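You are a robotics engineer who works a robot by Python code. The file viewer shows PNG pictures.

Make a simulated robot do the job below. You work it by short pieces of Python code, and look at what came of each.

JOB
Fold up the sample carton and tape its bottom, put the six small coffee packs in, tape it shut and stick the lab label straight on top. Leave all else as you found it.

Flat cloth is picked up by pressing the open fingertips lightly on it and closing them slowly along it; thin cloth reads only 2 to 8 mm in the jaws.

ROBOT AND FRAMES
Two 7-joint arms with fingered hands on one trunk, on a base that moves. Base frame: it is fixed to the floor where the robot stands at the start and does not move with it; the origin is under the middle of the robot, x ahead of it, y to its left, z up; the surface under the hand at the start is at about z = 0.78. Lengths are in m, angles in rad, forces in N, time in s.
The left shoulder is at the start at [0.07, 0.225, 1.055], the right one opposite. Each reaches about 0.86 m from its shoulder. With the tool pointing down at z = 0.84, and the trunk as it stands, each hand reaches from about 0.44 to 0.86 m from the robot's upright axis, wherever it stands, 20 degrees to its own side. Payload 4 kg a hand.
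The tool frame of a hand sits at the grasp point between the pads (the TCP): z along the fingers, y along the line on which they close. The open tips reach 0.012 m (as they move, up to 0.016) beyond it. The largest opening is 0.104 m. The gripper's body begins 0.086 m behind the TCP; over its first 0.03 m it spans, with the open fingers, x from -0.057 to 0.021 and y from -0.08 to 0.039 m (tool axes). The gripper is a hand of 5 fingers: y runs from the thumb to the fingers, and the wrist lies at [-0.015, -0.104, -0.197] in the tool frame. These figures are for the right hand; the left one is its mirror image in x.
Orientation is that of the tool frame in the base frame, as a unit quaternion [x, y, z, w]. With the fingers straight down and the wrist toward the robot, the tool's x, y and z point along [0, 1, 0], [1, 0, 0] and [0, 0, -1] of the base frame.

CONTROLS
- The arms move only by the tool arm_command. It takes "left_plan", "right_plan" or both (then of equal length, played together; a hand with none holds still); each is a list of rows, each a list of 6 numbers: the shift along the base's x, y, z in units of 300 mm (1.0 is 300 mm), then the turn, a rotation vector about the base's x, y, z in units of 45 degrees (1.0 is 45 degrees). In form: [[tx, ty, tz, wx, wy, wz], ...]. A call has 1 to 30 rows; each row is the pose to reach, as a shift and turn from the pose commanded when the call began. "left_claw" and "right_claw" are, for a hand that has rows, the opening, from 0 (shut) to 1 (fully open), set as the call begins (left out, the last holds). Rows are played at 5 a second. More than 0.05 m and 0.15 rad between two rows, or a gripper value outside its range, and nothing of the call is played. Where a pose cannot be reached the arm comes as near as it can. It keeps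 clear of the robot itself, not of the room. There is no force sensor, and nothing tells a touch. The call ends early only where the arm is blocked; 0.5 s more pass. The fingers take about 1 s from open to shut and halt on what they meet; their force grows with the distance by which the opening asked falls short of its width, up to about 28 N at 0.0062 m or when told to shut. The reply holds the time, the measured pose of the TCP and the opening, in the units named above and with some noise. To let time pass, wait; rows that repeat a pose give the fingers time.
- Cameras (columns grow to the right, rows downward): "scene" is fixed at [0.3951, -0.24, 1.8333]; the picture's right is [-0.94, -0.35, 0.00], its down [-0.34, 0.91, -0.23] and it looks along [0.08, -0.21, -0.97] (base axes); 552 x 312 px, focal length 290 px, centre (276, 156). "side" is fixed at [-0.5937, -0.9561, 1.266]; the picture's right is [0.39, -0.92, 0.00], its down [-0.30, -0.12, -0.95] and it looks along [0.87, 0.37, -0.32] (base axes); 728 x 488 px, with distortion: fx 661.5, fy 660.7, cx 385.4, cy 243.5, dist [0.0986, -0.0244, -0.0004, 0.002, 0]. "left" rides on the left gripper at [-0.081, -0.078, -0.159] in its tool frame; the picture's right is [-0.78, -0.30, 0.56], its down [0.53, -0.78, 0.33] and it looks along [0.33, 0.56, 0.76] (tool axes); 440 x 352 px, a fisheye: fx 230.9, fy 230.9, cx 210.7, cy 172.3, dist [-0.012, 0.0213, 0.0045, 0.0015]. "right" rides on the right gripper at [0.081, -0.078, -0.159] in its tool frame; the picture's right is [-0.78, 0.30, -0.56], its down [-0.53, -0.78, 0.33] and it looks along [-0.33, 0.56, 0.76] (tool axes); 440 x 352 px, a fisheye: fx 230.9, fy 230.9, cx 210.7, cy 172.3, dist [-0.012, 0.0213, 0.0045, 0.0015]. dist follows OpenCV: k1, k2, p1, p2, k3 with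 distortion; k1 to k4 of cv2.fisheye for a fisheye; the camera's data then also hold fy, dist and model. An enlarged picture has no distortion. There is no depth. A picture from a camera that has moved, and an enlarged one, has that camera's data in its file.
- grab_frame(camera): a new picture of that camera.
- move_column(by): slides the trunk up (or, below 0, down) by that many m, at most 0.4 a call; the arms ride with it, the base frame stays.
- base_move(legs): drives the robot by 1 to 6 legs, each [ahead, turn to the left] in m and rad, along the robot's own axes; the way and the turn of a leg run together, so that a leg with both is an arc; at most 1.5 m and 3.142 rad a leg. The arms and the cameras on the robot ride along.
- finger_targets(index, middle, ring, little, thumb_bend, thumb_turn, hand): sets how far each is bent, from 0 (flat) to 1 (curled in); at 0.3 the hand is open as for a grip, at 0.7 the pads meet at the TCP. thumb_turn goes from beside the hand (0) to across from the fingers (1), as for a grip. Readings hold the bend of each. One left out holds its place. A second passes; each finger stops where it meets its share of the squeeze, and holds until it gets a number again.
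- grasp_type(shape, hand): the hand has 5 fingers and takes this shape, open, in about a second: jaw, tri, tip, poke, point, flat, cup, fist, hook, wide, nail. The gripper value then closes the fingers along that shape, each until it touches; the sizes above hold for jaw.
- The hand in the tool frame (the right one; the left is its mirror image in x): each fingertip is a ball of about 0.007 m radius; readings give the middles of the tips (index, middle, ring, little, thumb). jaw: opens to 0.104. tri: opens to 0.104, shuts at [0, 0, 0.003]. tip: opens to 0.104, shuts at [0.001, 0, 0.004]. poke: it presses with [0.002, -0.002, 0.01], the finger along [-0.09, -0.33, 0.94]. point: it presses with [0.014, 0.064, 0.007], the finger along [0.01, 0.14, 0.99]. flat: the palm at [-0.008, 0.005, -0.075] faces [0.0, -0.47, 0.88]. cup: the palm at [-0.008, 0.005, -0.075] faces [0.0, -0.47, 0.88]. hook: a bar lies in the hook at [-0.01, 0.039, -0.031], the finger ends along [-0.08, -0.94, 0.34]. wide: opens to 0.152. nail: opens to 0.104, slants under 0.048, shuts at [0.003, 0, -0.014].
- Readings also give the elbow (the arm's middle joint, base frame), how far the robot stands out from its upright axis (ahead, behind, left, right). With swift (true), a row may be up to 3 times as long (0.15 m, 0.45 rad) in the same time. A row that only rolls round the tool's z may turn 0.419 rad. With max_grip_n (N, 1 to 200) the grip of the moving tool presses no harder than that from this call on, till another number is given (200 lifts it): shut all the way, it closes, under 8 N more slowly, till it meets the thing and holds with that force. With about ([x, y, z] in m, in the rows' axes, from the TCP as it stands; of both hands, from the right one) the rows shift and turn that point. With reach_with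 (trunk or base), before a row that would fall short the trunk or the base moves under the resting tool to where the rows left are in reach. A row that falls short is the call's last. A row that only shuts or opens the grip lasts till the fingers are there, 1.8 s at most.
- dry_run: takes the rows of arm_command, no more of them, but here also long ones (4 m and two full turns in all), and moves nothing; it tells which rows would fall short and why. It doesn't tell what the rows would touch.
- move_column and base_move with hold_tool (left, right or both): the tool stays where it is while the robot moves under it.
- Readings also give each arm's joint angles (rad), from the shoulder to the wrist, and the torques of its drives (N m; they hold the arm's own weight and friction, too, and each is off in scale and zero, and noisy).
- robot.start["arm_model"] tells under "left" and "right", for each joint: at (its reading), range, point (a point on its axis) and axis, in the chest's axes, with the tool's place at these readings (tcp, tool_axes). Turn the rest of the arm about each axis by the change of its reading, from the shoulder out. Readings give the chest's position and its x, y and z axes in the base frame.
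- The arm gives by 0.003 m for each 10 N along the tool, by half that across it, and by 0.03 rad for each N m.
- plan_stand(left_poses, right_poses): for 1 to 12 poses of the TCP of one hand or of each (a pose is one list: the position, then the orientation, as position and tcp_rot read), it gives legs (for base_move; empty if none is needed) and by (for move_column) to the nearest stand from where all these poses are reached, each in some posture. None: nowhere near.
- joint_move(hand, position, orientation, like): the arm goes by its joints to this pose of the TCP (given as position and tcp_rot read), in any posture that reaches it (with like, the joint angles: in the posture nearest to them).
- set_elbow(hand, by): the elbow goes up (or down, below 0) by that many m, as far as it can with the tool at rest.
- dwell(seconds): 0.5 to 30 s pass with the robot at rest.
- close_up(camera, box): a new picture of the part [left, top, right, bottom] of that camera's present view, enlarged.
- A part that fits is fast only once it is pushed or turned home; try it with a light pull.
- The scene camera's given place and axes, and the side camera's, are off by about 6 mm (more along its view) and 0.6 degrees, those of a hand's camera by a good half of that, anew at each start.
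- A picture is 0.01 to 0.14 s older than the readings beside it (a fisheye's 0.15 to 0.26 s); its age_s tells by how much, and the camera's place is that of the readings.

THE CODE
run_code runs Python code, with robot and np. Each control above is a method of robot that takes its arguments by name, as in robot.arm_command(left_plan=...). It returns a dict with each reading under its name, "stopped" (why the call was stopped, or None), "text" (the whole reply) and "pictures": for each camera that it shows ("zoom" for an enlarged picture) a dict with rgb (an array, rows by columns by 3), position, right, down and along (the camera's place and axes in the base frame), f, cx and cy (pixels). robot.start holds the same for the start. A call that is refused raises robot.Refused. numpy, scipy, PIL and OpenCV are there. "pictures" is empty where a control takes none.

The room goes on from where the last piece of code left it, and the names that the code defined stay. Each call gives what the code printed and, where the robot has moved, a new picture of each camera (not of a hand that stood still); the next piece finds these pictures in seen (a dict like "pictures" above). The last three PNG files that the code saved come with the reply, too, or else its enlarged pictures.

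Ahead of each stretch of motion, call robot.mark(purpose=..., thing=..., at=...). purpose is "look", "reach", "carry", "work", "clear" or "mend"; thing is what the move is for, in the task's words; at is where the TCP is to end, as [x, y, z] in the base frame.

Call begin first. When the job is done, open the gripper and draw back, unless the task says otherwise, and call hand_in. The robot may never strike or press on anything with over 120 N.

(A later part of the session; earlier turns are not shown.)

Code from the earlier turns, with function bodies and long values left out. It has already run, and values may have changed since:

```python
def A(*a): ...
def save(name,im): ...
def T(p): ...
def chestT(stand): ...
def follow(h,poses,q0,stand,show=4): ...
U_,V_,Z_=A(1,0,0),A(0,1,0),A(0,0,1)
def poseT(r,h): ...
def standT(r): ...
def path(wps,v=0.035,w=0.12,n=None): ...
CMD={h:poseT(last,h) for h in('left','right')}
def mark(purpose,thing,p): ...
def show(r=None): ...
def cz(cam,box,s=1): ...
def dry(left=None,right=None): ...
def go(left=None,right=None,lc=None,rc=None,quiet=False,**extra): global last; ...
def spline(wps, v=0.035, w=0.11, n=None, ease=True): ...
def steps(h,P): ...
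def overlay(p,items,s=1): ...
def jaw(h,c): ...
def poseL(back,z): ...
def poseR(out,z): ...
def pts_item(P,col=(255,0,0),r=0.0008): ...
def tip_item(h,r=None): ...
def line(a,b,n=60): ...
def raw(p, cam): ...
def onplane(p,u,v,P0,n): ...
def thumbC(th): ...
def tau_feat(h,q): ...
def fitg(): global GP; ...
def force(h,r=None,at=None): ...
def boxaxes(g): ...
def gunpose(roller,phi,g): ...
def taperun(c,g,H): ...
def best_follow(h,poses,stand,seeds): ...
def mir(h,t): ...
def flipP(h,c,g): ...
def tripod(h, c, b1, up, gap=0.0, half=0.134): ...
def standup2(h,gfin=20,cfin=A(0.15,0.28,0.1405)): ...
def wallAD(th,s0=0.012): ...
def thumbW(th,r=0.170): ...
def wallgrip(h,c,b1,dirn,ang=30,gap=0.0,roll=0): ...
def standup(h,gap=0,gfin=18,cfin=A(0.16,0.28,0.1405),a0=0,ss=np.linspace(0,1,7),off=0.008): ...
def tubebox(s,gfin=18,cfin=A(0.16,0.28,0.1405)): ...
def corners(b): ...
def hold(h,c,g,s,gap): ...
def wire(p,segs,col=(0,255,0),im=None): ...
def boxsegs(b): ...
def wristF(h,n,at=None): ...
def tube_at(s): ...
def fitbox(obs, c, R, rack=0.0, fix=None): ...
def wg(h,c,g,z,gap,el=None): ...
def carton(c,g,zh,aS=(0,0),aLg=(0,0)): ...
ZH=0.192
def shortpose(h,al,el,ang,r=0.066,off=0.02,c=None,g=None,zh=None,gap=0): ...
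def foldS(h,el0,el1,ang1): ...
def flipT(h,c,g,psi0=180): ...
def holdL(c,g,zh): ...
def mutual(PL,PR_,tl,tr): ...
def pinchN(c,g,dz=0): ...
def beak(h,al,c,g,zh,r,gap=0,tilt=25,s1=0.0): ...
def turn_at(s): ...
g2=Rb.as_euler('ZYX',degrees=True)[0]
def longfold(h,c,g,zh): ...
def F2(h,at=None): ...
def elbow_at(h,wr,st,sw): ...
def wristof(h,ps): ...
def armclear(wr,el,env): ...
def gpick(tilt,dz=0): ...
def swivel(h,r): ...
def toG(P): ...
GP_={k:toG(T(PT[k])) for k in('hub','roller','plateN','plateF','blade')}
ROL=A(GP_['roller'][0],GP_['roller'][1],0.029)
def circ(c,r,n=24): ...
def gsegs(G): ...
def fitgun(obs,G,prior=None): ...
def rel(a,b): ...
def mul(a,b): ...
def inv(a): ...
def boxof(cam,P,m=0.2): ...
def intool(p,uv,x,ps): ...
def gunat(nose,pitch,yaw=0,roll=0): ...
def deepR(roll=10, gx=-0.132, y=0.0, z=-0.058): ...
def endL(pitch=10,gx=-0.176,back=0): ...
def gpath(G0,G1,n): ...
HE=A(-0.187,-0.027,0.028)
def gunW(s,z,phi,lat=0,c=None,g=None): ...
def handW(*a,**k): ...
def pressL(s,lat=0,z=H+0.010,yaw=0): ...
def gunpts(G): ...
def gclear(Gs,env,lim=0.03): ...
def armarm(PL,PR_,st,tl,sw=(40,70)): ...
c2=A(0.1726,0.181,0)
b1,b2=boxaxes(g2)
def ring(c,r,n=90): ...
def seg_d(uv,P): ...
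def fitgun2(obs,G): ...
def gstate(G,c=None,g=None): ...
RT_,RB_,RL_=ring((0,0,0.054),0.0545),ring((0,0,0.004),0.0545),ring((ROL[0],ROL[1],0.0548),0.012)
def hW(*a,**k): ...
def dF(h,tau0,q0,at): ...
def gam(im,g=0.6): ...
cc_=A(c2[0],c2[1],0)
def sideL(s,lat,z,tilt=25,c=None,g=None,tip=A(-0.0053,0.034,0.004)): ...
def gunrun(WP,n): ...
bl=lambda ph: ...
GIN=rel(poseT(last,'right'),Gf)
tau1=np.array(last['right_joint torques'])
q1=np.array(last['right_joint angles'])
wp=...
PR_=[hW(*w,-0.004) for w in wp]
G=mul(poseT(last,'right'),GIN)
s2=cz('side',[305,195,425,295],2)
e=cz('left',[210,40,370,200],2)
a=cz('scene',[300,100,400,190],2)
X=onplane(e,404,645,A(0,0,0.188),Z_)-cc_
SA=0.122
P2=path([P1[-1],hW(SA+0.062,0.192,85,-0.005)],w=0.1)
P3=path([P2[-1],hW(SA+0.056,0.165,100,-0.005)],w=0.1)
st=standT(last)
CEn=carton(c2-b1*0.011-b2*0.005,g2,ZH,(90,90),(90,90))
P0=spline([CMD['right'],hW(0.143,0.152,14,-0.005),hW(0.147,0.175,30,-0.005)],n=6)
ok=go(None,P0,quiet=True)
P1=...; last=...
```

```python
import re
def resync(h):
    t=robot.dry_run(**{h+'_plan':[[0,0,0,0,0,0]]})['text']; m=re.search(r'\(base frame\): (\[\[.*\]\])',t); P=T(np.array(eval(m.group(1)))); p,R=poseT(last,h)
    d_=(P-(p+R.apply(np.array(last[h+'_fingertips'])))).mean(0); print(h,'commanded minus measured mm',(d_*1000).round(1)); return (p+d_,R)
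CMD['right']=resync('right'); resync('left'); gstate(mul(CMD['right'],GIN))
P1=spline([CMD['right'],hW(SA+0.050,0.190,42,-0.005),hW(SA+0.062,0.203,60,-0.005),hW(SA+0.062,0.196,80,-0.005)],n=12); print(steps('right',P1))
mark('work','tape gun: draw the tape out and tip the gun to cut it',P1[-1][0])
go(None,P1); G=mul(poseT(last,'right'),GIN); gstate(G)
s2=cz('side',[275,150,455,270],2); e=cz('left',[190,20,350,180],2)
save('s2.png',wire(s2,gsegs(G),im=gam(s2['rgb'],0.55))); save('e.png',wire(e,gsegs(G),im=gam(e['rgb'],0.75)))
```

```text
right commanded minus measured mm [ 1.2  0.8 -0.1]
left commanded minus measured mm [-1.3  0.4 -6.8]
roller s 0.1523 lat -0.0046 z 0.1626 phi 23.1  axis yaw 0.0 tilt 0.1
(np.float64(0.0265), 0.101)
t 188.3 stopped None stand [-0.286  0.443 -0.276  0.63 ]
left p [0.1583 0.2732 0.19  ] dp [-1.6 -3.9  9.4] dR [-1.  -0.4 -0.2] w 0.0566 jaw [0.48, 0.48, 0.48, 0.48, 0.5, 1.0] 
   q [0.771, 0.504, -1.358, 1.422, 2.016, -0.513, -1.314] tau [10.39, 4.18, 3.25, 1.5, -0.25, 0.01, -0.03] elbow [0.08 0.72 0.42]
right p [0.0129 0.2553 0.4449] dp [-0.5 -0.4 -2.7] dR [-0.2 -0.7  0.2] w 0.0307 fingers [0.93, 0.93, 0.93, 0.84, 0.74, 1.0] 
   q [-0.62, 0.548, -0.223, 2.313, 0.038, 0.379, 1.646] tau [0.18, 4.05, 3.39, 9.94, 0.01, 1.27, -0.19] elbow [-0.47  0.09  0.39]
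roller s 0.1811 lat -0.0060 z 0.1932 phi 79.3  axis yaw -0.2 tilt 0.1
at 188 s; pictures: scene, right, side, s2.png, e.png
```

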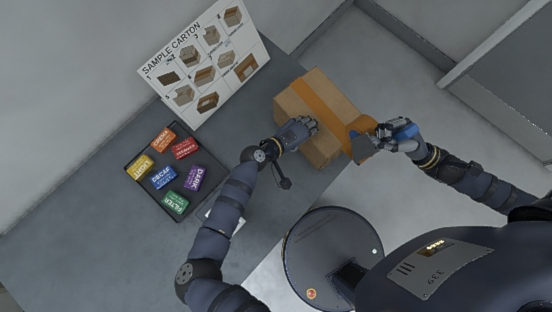

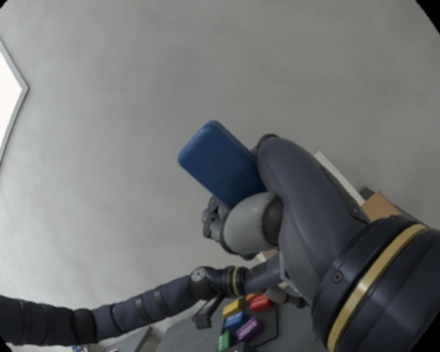

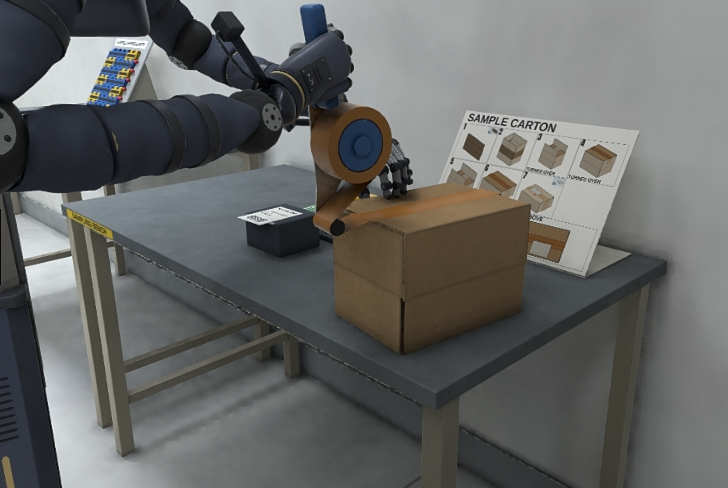

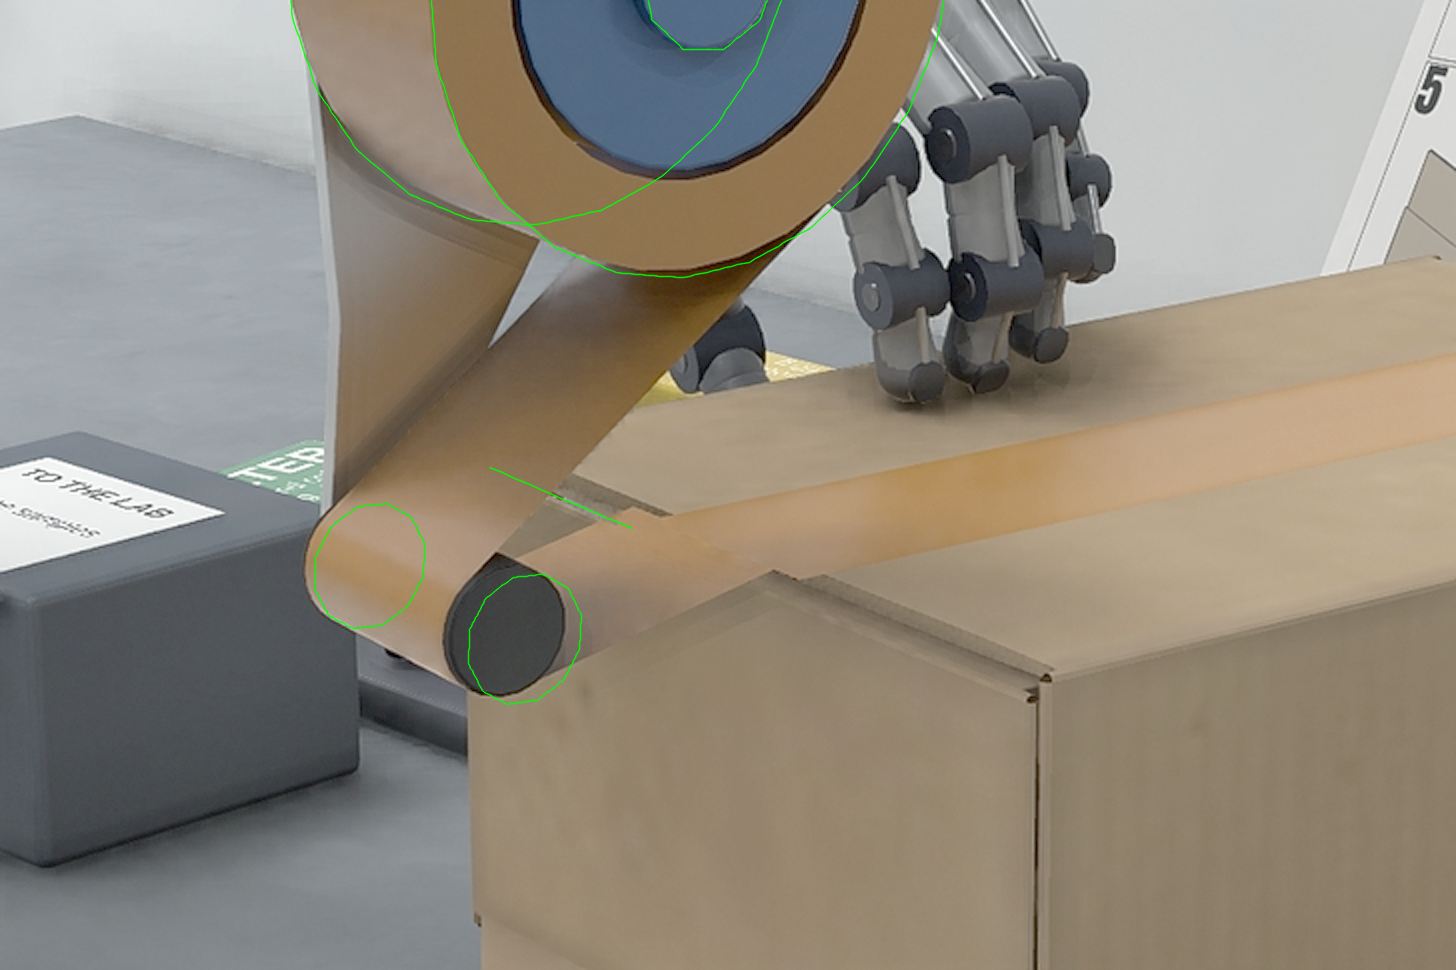

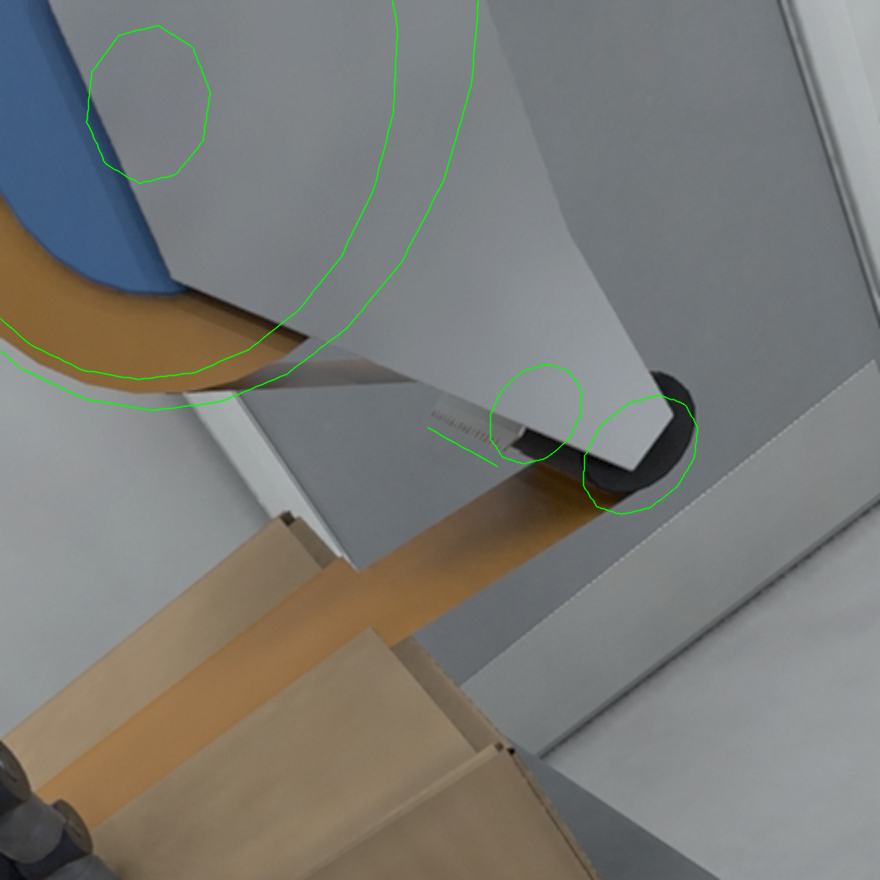

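```python
obs=[(s2,(510,630),GP_['roller']),(s2,(680,271),RT_),(s2,(432,20),RT_),(s2,(935,30),RT_),(e,(638,435),A(ROL[0],ROL[1],0.0045)),(e,(170,277),A(0.0288,0.0171,0))]
Gf=fitgun2(obs,G); gstate(Gf); GIN=rel(poseT(last,'right'),Gf); gstate(mul(CMD['right'],GIN))
P2=spline([CMD['right'],hW(0.183,0.185,92,-0.005),hW(0.179,0.168,98,-0.005)],n=6); print(steps('right',P2))
mark('work','tape gun: tip the blade onto the taut tape',P2[-1][0])
go(None,P2); G=mul(poseT(last,'right'),GIN); gstate(G)
s2=cz('side',[295,170,445,280],2); e=cz('left',[190,20,350,180],2)
save('s2.png',wire(s2,gsegs(G),im=gam(s2['rgb'],0.55))); save('e.png',wire(e,gsegs(G),im=gam(e['rgb'],0.75)))
```

```text
shift mm [-0.4 -1.1  2.3] rot deg [0.1 0.7 0.7] res mm [ 0.9  0.5 -0.   0.5 -0.4  0.6 -0.4 -1.2  0.5]
roller s 0.1844 lat -0.0072 z 0.1954 phi 80.0  axis yaw -0.9 tilt 0.1
roller s 0.1872 lat -0.0062 z 0.1982 phi 80.8  axis yaw -0.7 tilt 0.0
(np.float64(0.0188), 0.063)
t 190.0 stopped None stand [-0.286  0.443 -0.276  0.63 ]
left p [0.1586 0.2735 0.1903] dp [-1.3 -3.6  9.7] dR [-1.  -0.4 -0.1] w 0.0566 jaw [0.48, 0.48, 0.48, 0.48, 0.5, 1.0] 
   q [0.771, 0.504, -1.358, 1.422, 2.016, -0.513, -1.312] tau [9.66, 3.55, 3.04, 1.34, -0.32, -0.08, -0.13] elbow [0.08 0.72 0.42]
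right p [0.0935 0.243  0.4015] dp [-0.9 -0.4  0.8] dR [-0.1 -0.3 -0. ] w 0.0307 fingers [0.93, 0.93, 0.93, 0.84, 0.74, 1.0] 
   q [-0.36, 0.567, -0.316, 2.232, 0.157, -0.023, 1.744] tau [2.85, 5.49, 4.02, 9.26, 0.01, 1.19, 0.03] elbow [-0.4   0.06  0.36]
roller s 0.1788 lat -0.0057 z 0.1684 phi 97.7  axis yaw 0.0 tilt 0.0
at 190 s; pictures: scene, right, side, s2.png, e.png
```

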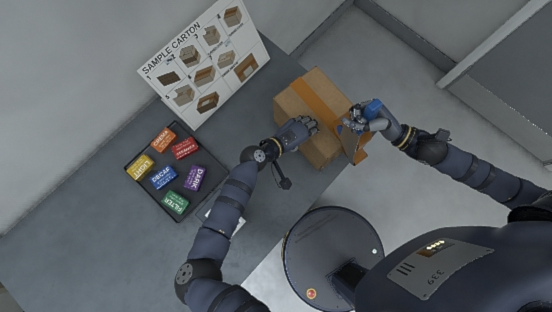

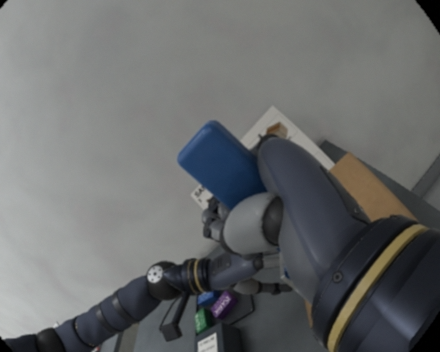

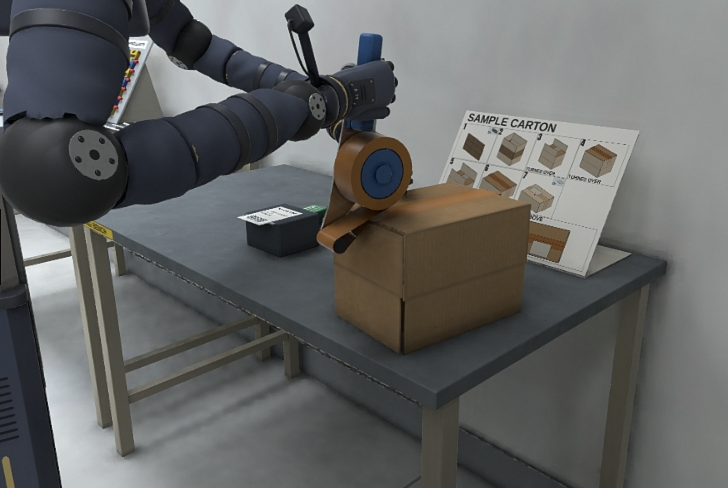

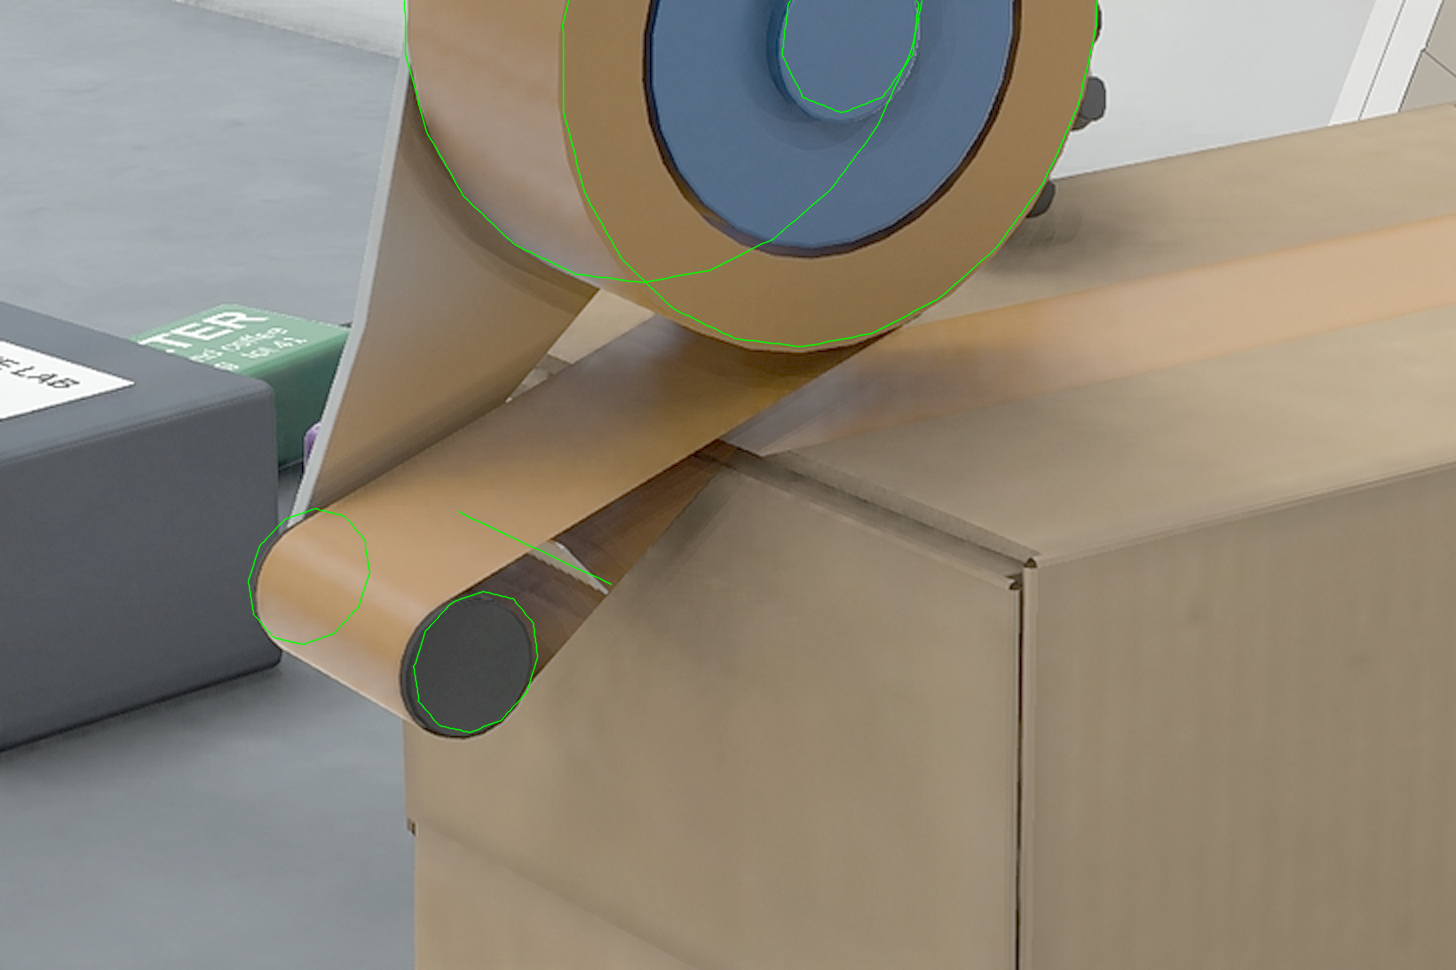

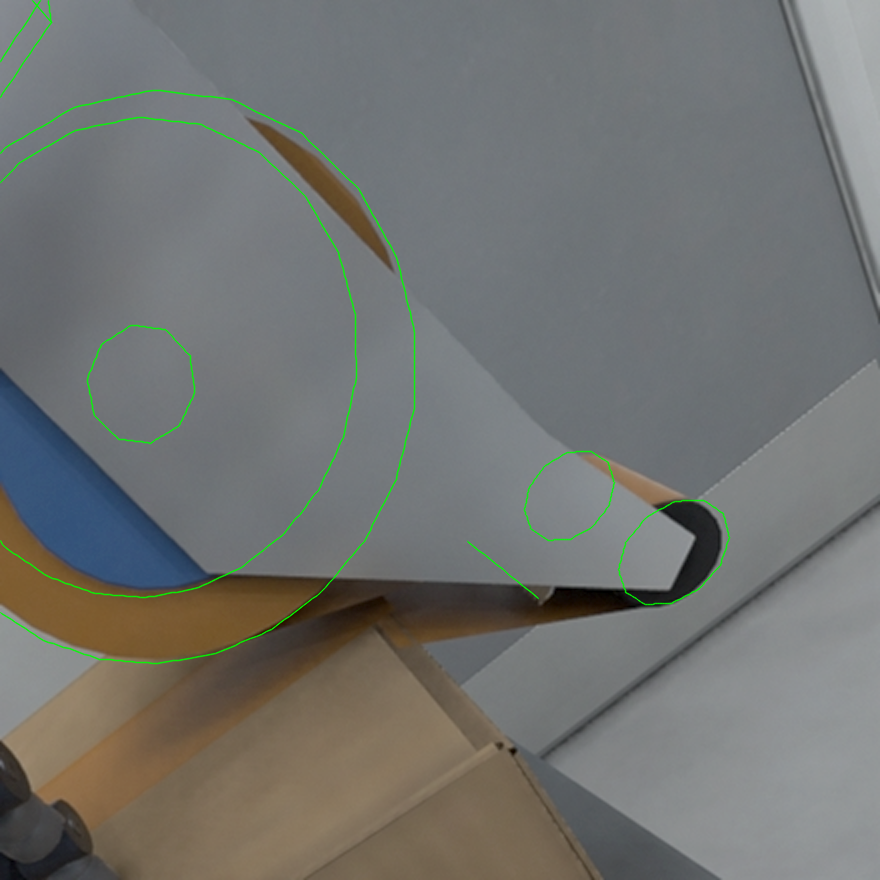

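```python
P3=spline([CMD['right'],hW(0.172,0.156,98,-0.005)],n=3)
mark('work','tape gun: cut the tape with the blade',P3[-1][0])
go(None,P3); G=mul(poseT(last,'right'),GIN); gstate(G); print(F2('left'))
s2=cz('side',[295,170,445,280],2); e=cz('left',[190,20,350,180],2)
save('s2.png',wire(s2,gsegs(G),im=gam(s2['rgb'],0.55))); save('e.png',wire(e,gsegs(G),im=gam(e['rgb'],0.75)))
```

```text
t 191.0 stopped None stand [-0.286  0.444 -0.276  0.631]
left p [0.1582 0.2737 0.1903] dp [-1.7 -3.4  9.7] dR [-1.  -0.4 -0.1] w 0.0566 jaw [0.48, 0.48, 0.48, 0.48, 0.5, 1.0] 
   q [0.771, 0.504, -1.358, 1.419, 2.016, -0.511, -1.312] tau [9.9, 4.35, 2.72, 2.01, -0.28, -0.21, -0.04] elbow [0.08 0.72 0.42]
right p [0.1018 0.2432 0.3942] dp [0.5 1.  5.5] dR [-0.5  0.2 -0. ] w 0.0307 fingers [0.93, 0.93, 0.93, 0.84, 0.74, 1.0] 
   q [-0.33, 0.569, -0.333, 2.203, 0.161, -0.03, 1.742] tau [0.4, 6.51, 1.82, 3.43, -0.28, -0.18, -0.44] elbow [-0.4   0.06  0.36]
roller s 0.1724 lat -0.0059 z 0.1623 phi 98.2  axis yaw 0.0 tilt 0.5
(array([-0.3,  1.9, -7.3]), array([0.8, 2.8, 2.3]))
at 191 s; pictures: scene, right, side, s2.png, e.png
```

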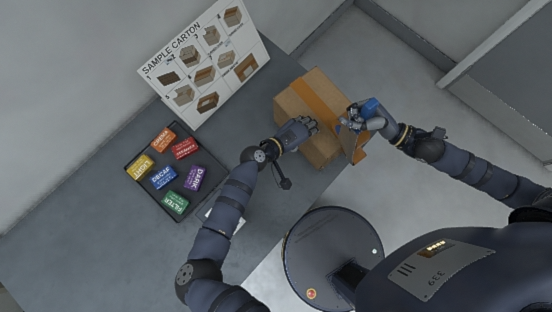

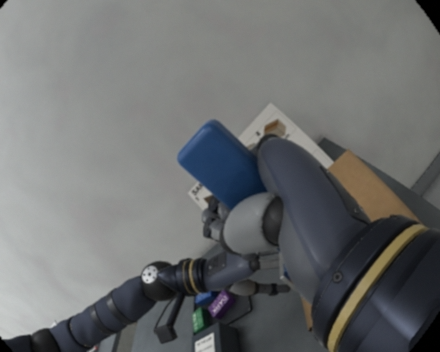

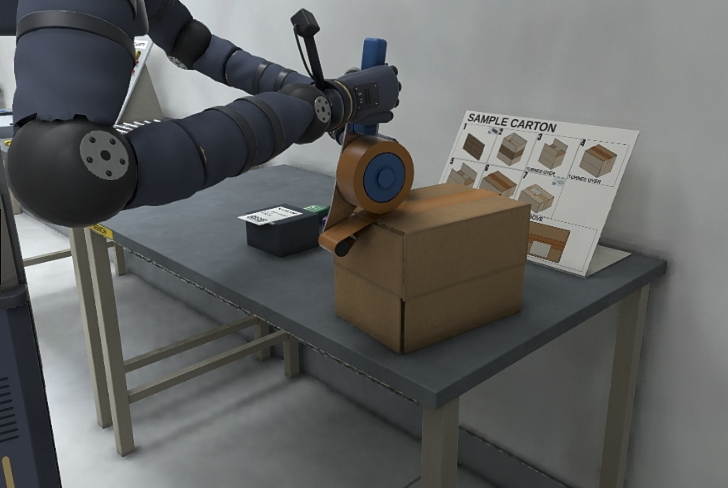

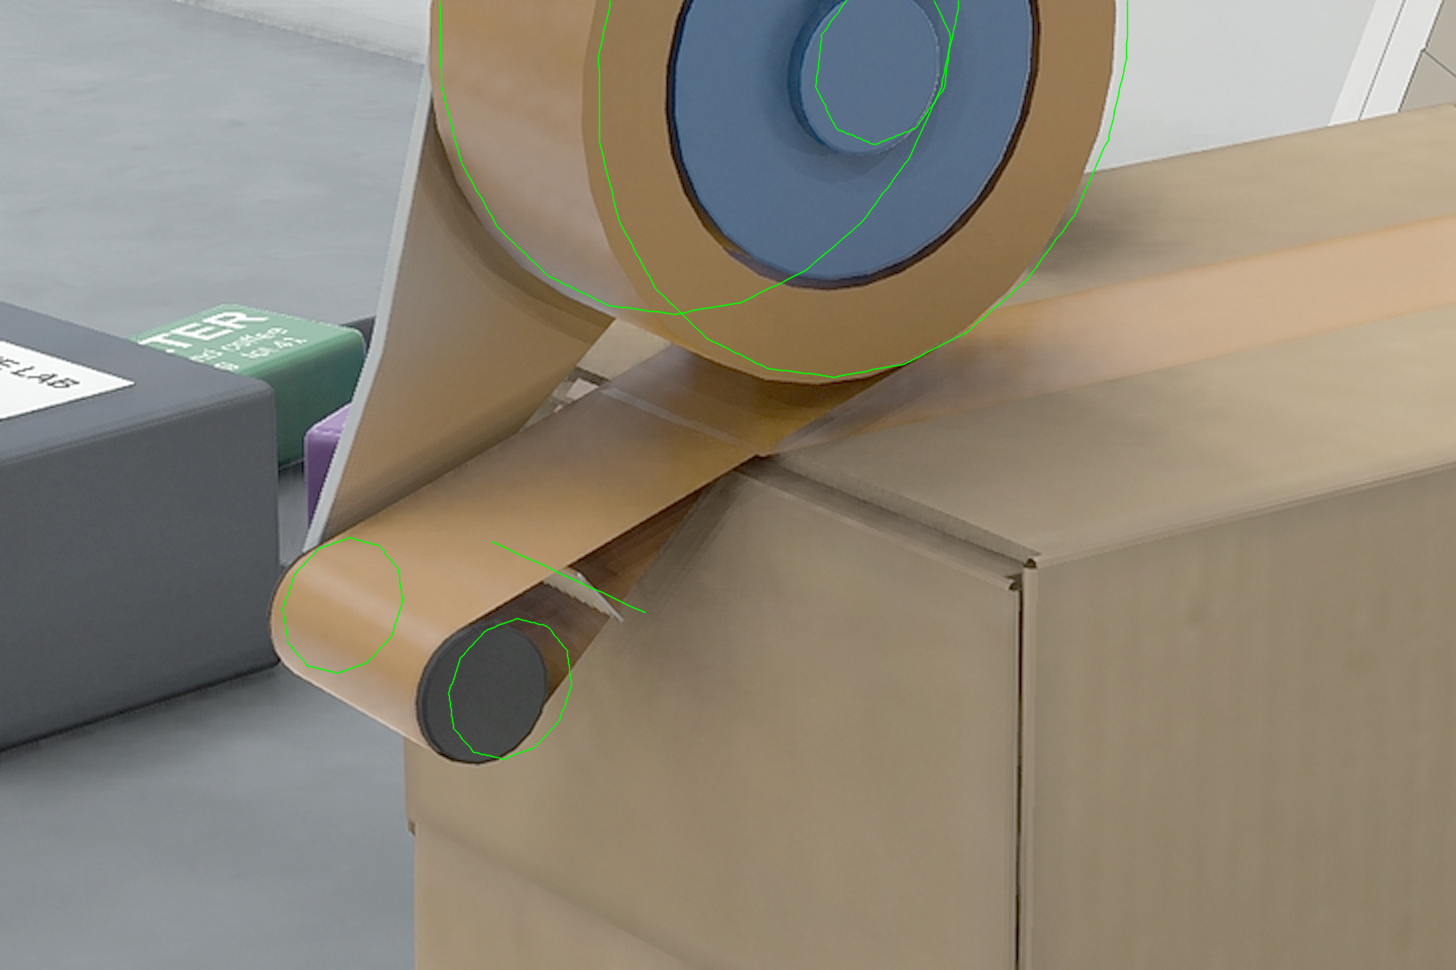

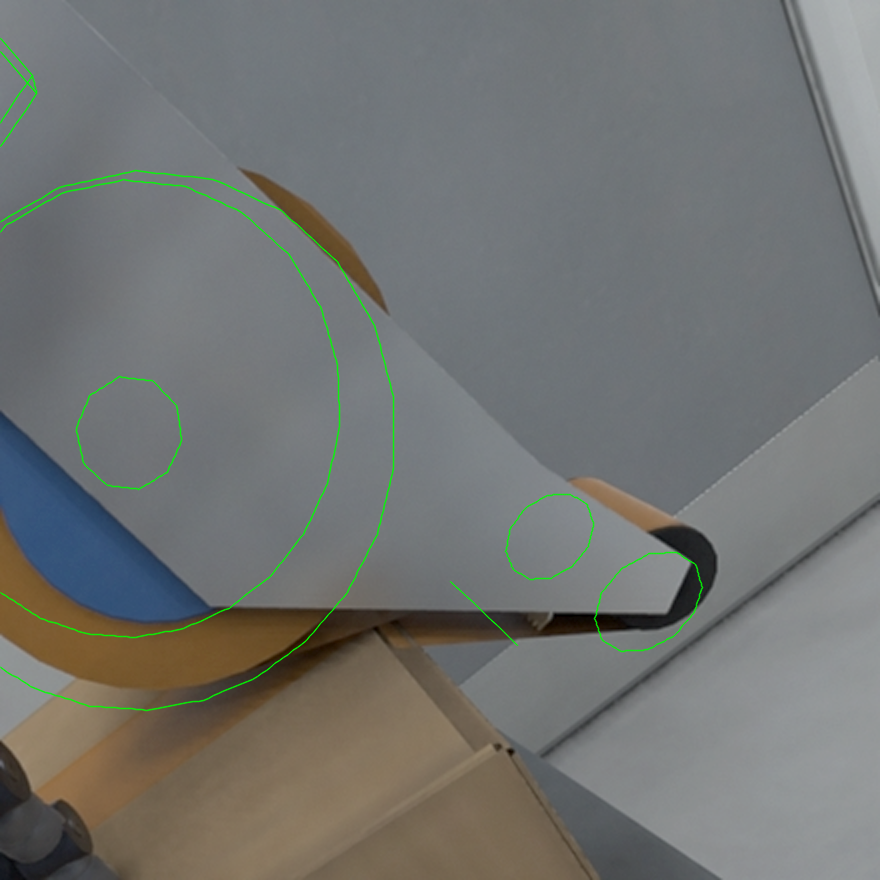

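```python
P4=spline([CMD['right'],hW(0.190,0.170,95,-0.005),hW(0.235,0.160,88,-0.008),hW(0.275,0.140,85,-0.012)],n=9); print(steps('right',P4)); dry(None,P4)
follow('right',P4,np.array(last['right_joint angles']),standT(last),show=3)
for p in P4[::2]:
    g=mul(p,GIN); c_,Rc=chestT(standT(last)); print((Rc.T@(g[0]+g[1].apply(HE)-c_)).round(3),(Rc.T@(p[0]-c_)).round(3))
```

```text
(np.float64(0.0232), 0.037)
every row is in reach
right fingertips at the last pose, as now bent (base frame): [[0.158, -0.47, 1.164], [0.161, -0.471, 1.147], [0.158, -0.469, 1.134], [0.173, -0.458, 1.128], [0.202, -0.46, 1.164]]
right 0 err 0.0000 [-0.37  0.57 -0.32  2.22  0.17  0.01  1.71] mrg 0.30 elbow [-0.41  0.07  0.36] wrist [-0.11  0.15  0.37]
right 3 err 0.0000 [-0.58  0.57 -0.26  2.28  0.17  0.2   1.61] mrg 0.23 elbow [-0.46  0.08  0.39] wrist [-0.16  0.15  0.36]
right 6 err 0.0000 [-0.79  0.6  -0.24  2.28  0.17  0.47  1.49] mrg 0.24 elbow [-0.51  0.08  0.42] wrist [-0.22  0.16  0.34]
right 8 err 0.0000 [-0.86  0.62 -0.25  2.23  0.19  0.61  1.42] mrg 0.28 elbow [-0.52  0.08  0.44] wrist [-0.24  0.16  0.32]
[ 0.404 -0.144 -0.181] [ 0.417 -0.089 -0.233]
[ 0.368 -0.149 -0.173] [ 0.384 -0.094 -0.224]
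[ 0.32  -0.156 -0.176] [ 0.34  -0.101 -0.225]
[ 0.277 -0.164 -0.184] [ 0.3   -0.108 -0.231]
[ 0.248 -0.169 -0.197] [ 0.272 -0.113 -0.243]
at 191 s; pictures: scene, side
```

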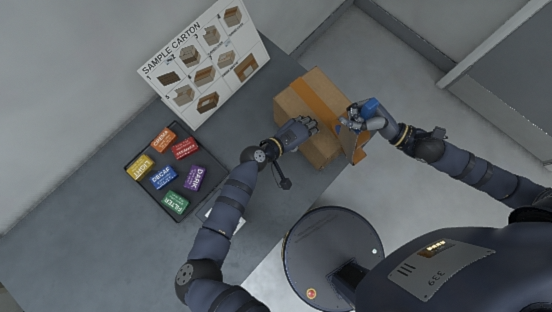

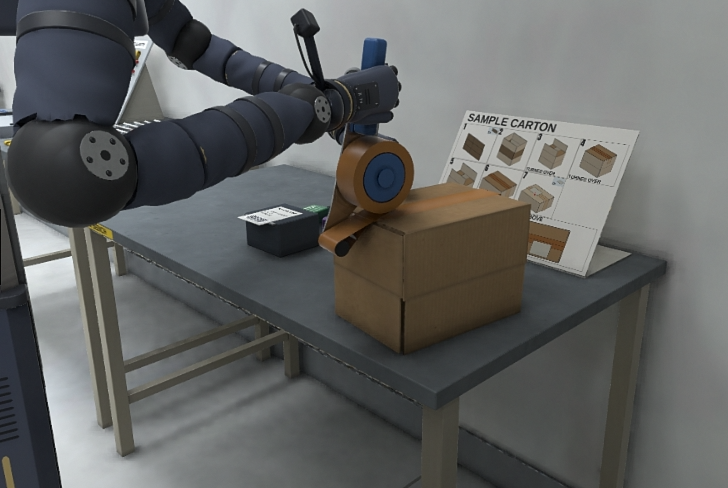

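```python
mark('work','tape gun: pull away from the end to tear the tape off',P4[-1][0])
go(None,P4); G=mul(poseT(last,'right'),GIN); gstate(G); print(F2('left'))
s2=cz('side',[215,150,455,310],2); e=cz('left',[220,30,400,210],2)
save('s2.png',wire(s2,gsegs(G),im=gam(s2['rgb'],0.55))); save('e.png',wire(e,gsegs(G),im=gam(e['rgb'],0.75)))
```

```text
t 193.4 stopped None stand [-0.286  0.442 -0.276  0.631]
left p [0.1576 0.273  0.1893] dp [-2.3 -4.1  8.7] dR [-1.  -0.4 -0.1] w 0.0566 jaw [0.48, 0.48, 0.48, 0.48, 0.5, 1.0] 
   q [0.773, 0.504, -1.36, 1.421, 2.016, -0.513, -1.312] tau [10.12, 4.98, 3.11, 1.42, -0.32, -0.04, -0.09] elbow [0.08 0.72 0.42]
right p [-0.0567  0.2597  0.3885] dp [-1.3 -1.   1.1] dR [-0.1  0.1 -0.1] w 0.0307 fingers [0.93, 0.93, 0.92, 0.84, 0.74, 1.0] 
   q [-0.894, 0.532, -0.19, 2.236, 0.007, 0.6, 1.585] tau [-1.97, 3.65, 1.59, 9.35, 0.03, 1.37, -0.16] elbow [-0.52  0.11  0.44]
roller s 0.2766 lat -0.0135 z 0.1413 phi 85.1  axis yaw 0.1 tilt 0.1
(array([ 0.8,  2.6, -6.9]), array([0.8, 2.8, 2.3]))
at 193 s; pictures: scene, right, side, s2.png, e.png
```

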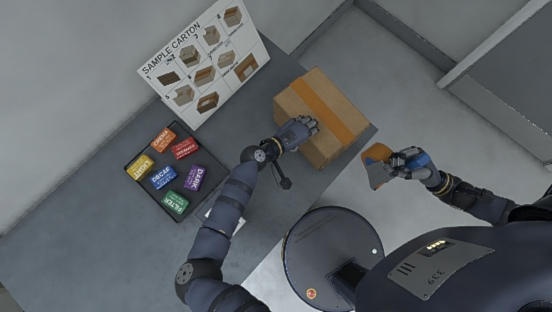

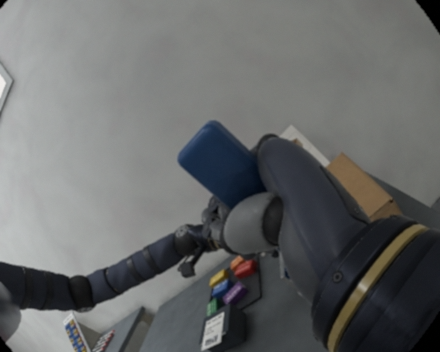

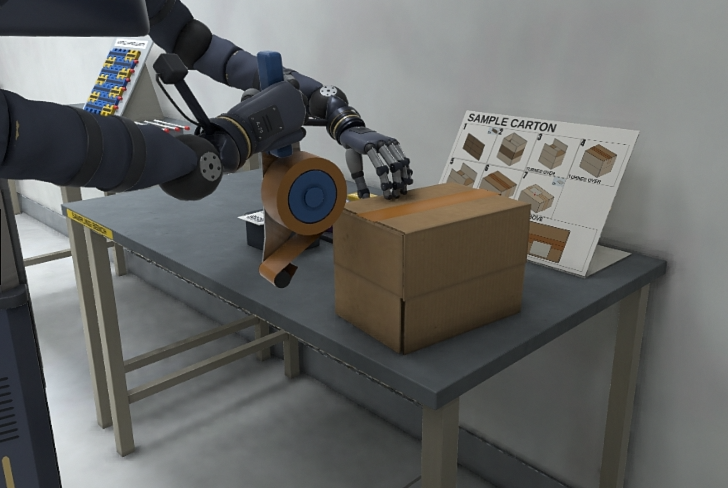

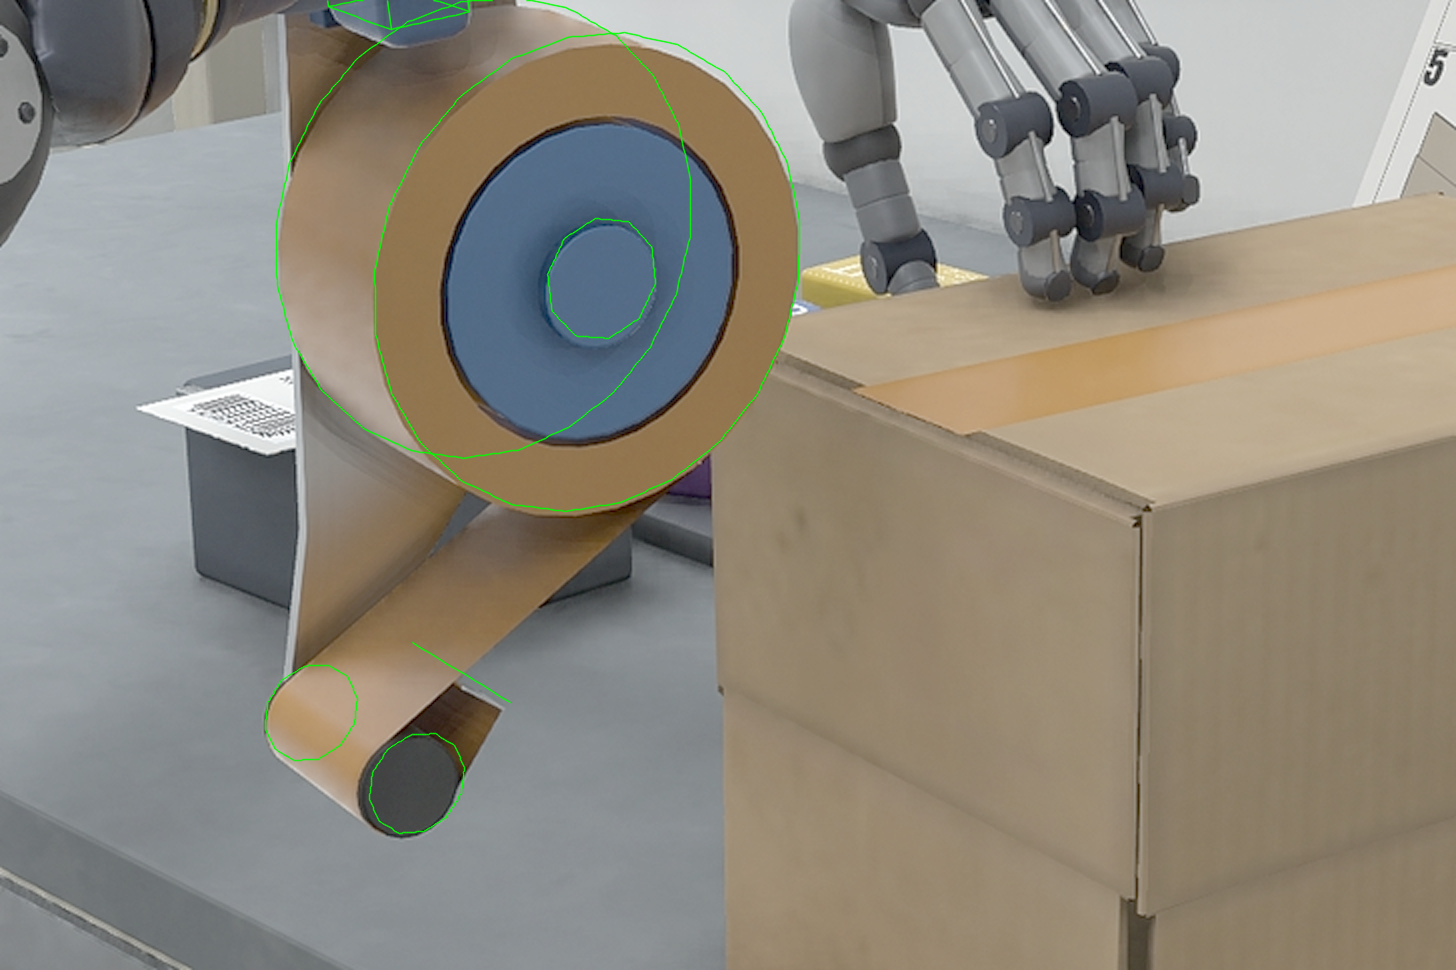

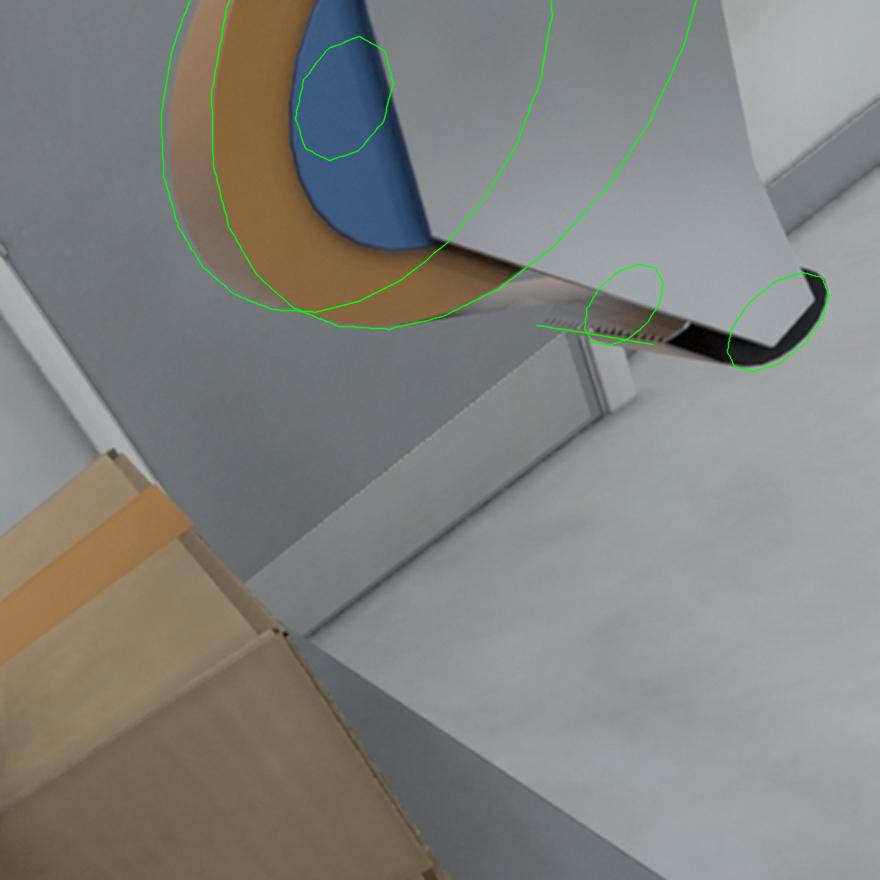

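```python
P5=spline([CMD['right'],hW(0.20,0.150,58,-0.008),hW(0.145,0.152,34,-0.006)],n=11)
P5+=[hW(*w,-0.006) for w in[(0.134,0.152,33),(0.128,0.153,33),(0.127,0.158,33),(0.127,0.166,33),(0.127,0.174,33),(0.127,0.182,33),(0.126,0.189,34),(0.124,0.195,35),(0.120,0.200,36),(0.114,0.2015,37),(0.108,0.2015,38)]]
print(steps('right',P5)); dry(None,P5)
mark('mend','tape gun: lay the missing tail up the near wall',P5[-1][0])
go(None,P5); G=mul(poseT(last,'right'),GIN); gstate(G); print(F2('left'))
s2=cz('side',[295,170,445,280],2); e=cz('left',[190,20,350,180],2)
save('s2.png',wire(s2,gsegs(G),im=gam(s2['rgb'],0.55))); save('e.png',wire(e,gsegs(G),im=gam(e['rgb'],0.75)))
```

```text
(np.float64(0.0142), 0.099)
every row is in reach
right fingertips at the last pose, as now bent (base frame): [[0.149, -0.458, 1.153], [0.162, -0.465, 1.144], [0.168, -0.468, 1.132], [0.186, -0.459, 1.134], [0.186, -0.443, 1.176]]
t 198.1 stopped None stand [-0.286  0.443 -0.276  0.631]
left p [0.1576 0.2733 0.1894] dp [-2.3 -3.8  8.8] dR [-1.  -0.4 -0.1] w 0.0566 jaw [0.48, 0.48, 0.48, 0.48, 0.5, 1.0] 
   q [0.773, 0.504, -1.36, 1.421, 2.014, -0.511, -1.312] tau [9.73, 4.45, 3.05, 2.38, -0.28, -0.27, -0.08] elbow [0.08 0.72 0.42]
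right p [-0.0808  0.2703  0.3979] dp [-1.  -0.6  0.6] dR [ 0.2  1.3 -0. ] w 0.0299 fingers [0.93, 0.93, 0.93, 0.84, 0.74, 1.0] 
   q [-0.555, 0.37, -0.262, 1.836, -0.161, 1.391, 1.384] tau [0.88, 2.48, 2.81, 9.31, 0.55, 0.84, -0.73] elbow [-0.45  0.14  0.36]
roller s 0.1133 lat -0.0070 z 0.1987 phi 39.3  axis yaw 0.0 tilt 0.1
(array([-0.5,  2.1, -7.1]), array([0.8, 2.8, 2.3]))
at 198 s; pictures: scene, right, side, s2.png, e.png
```

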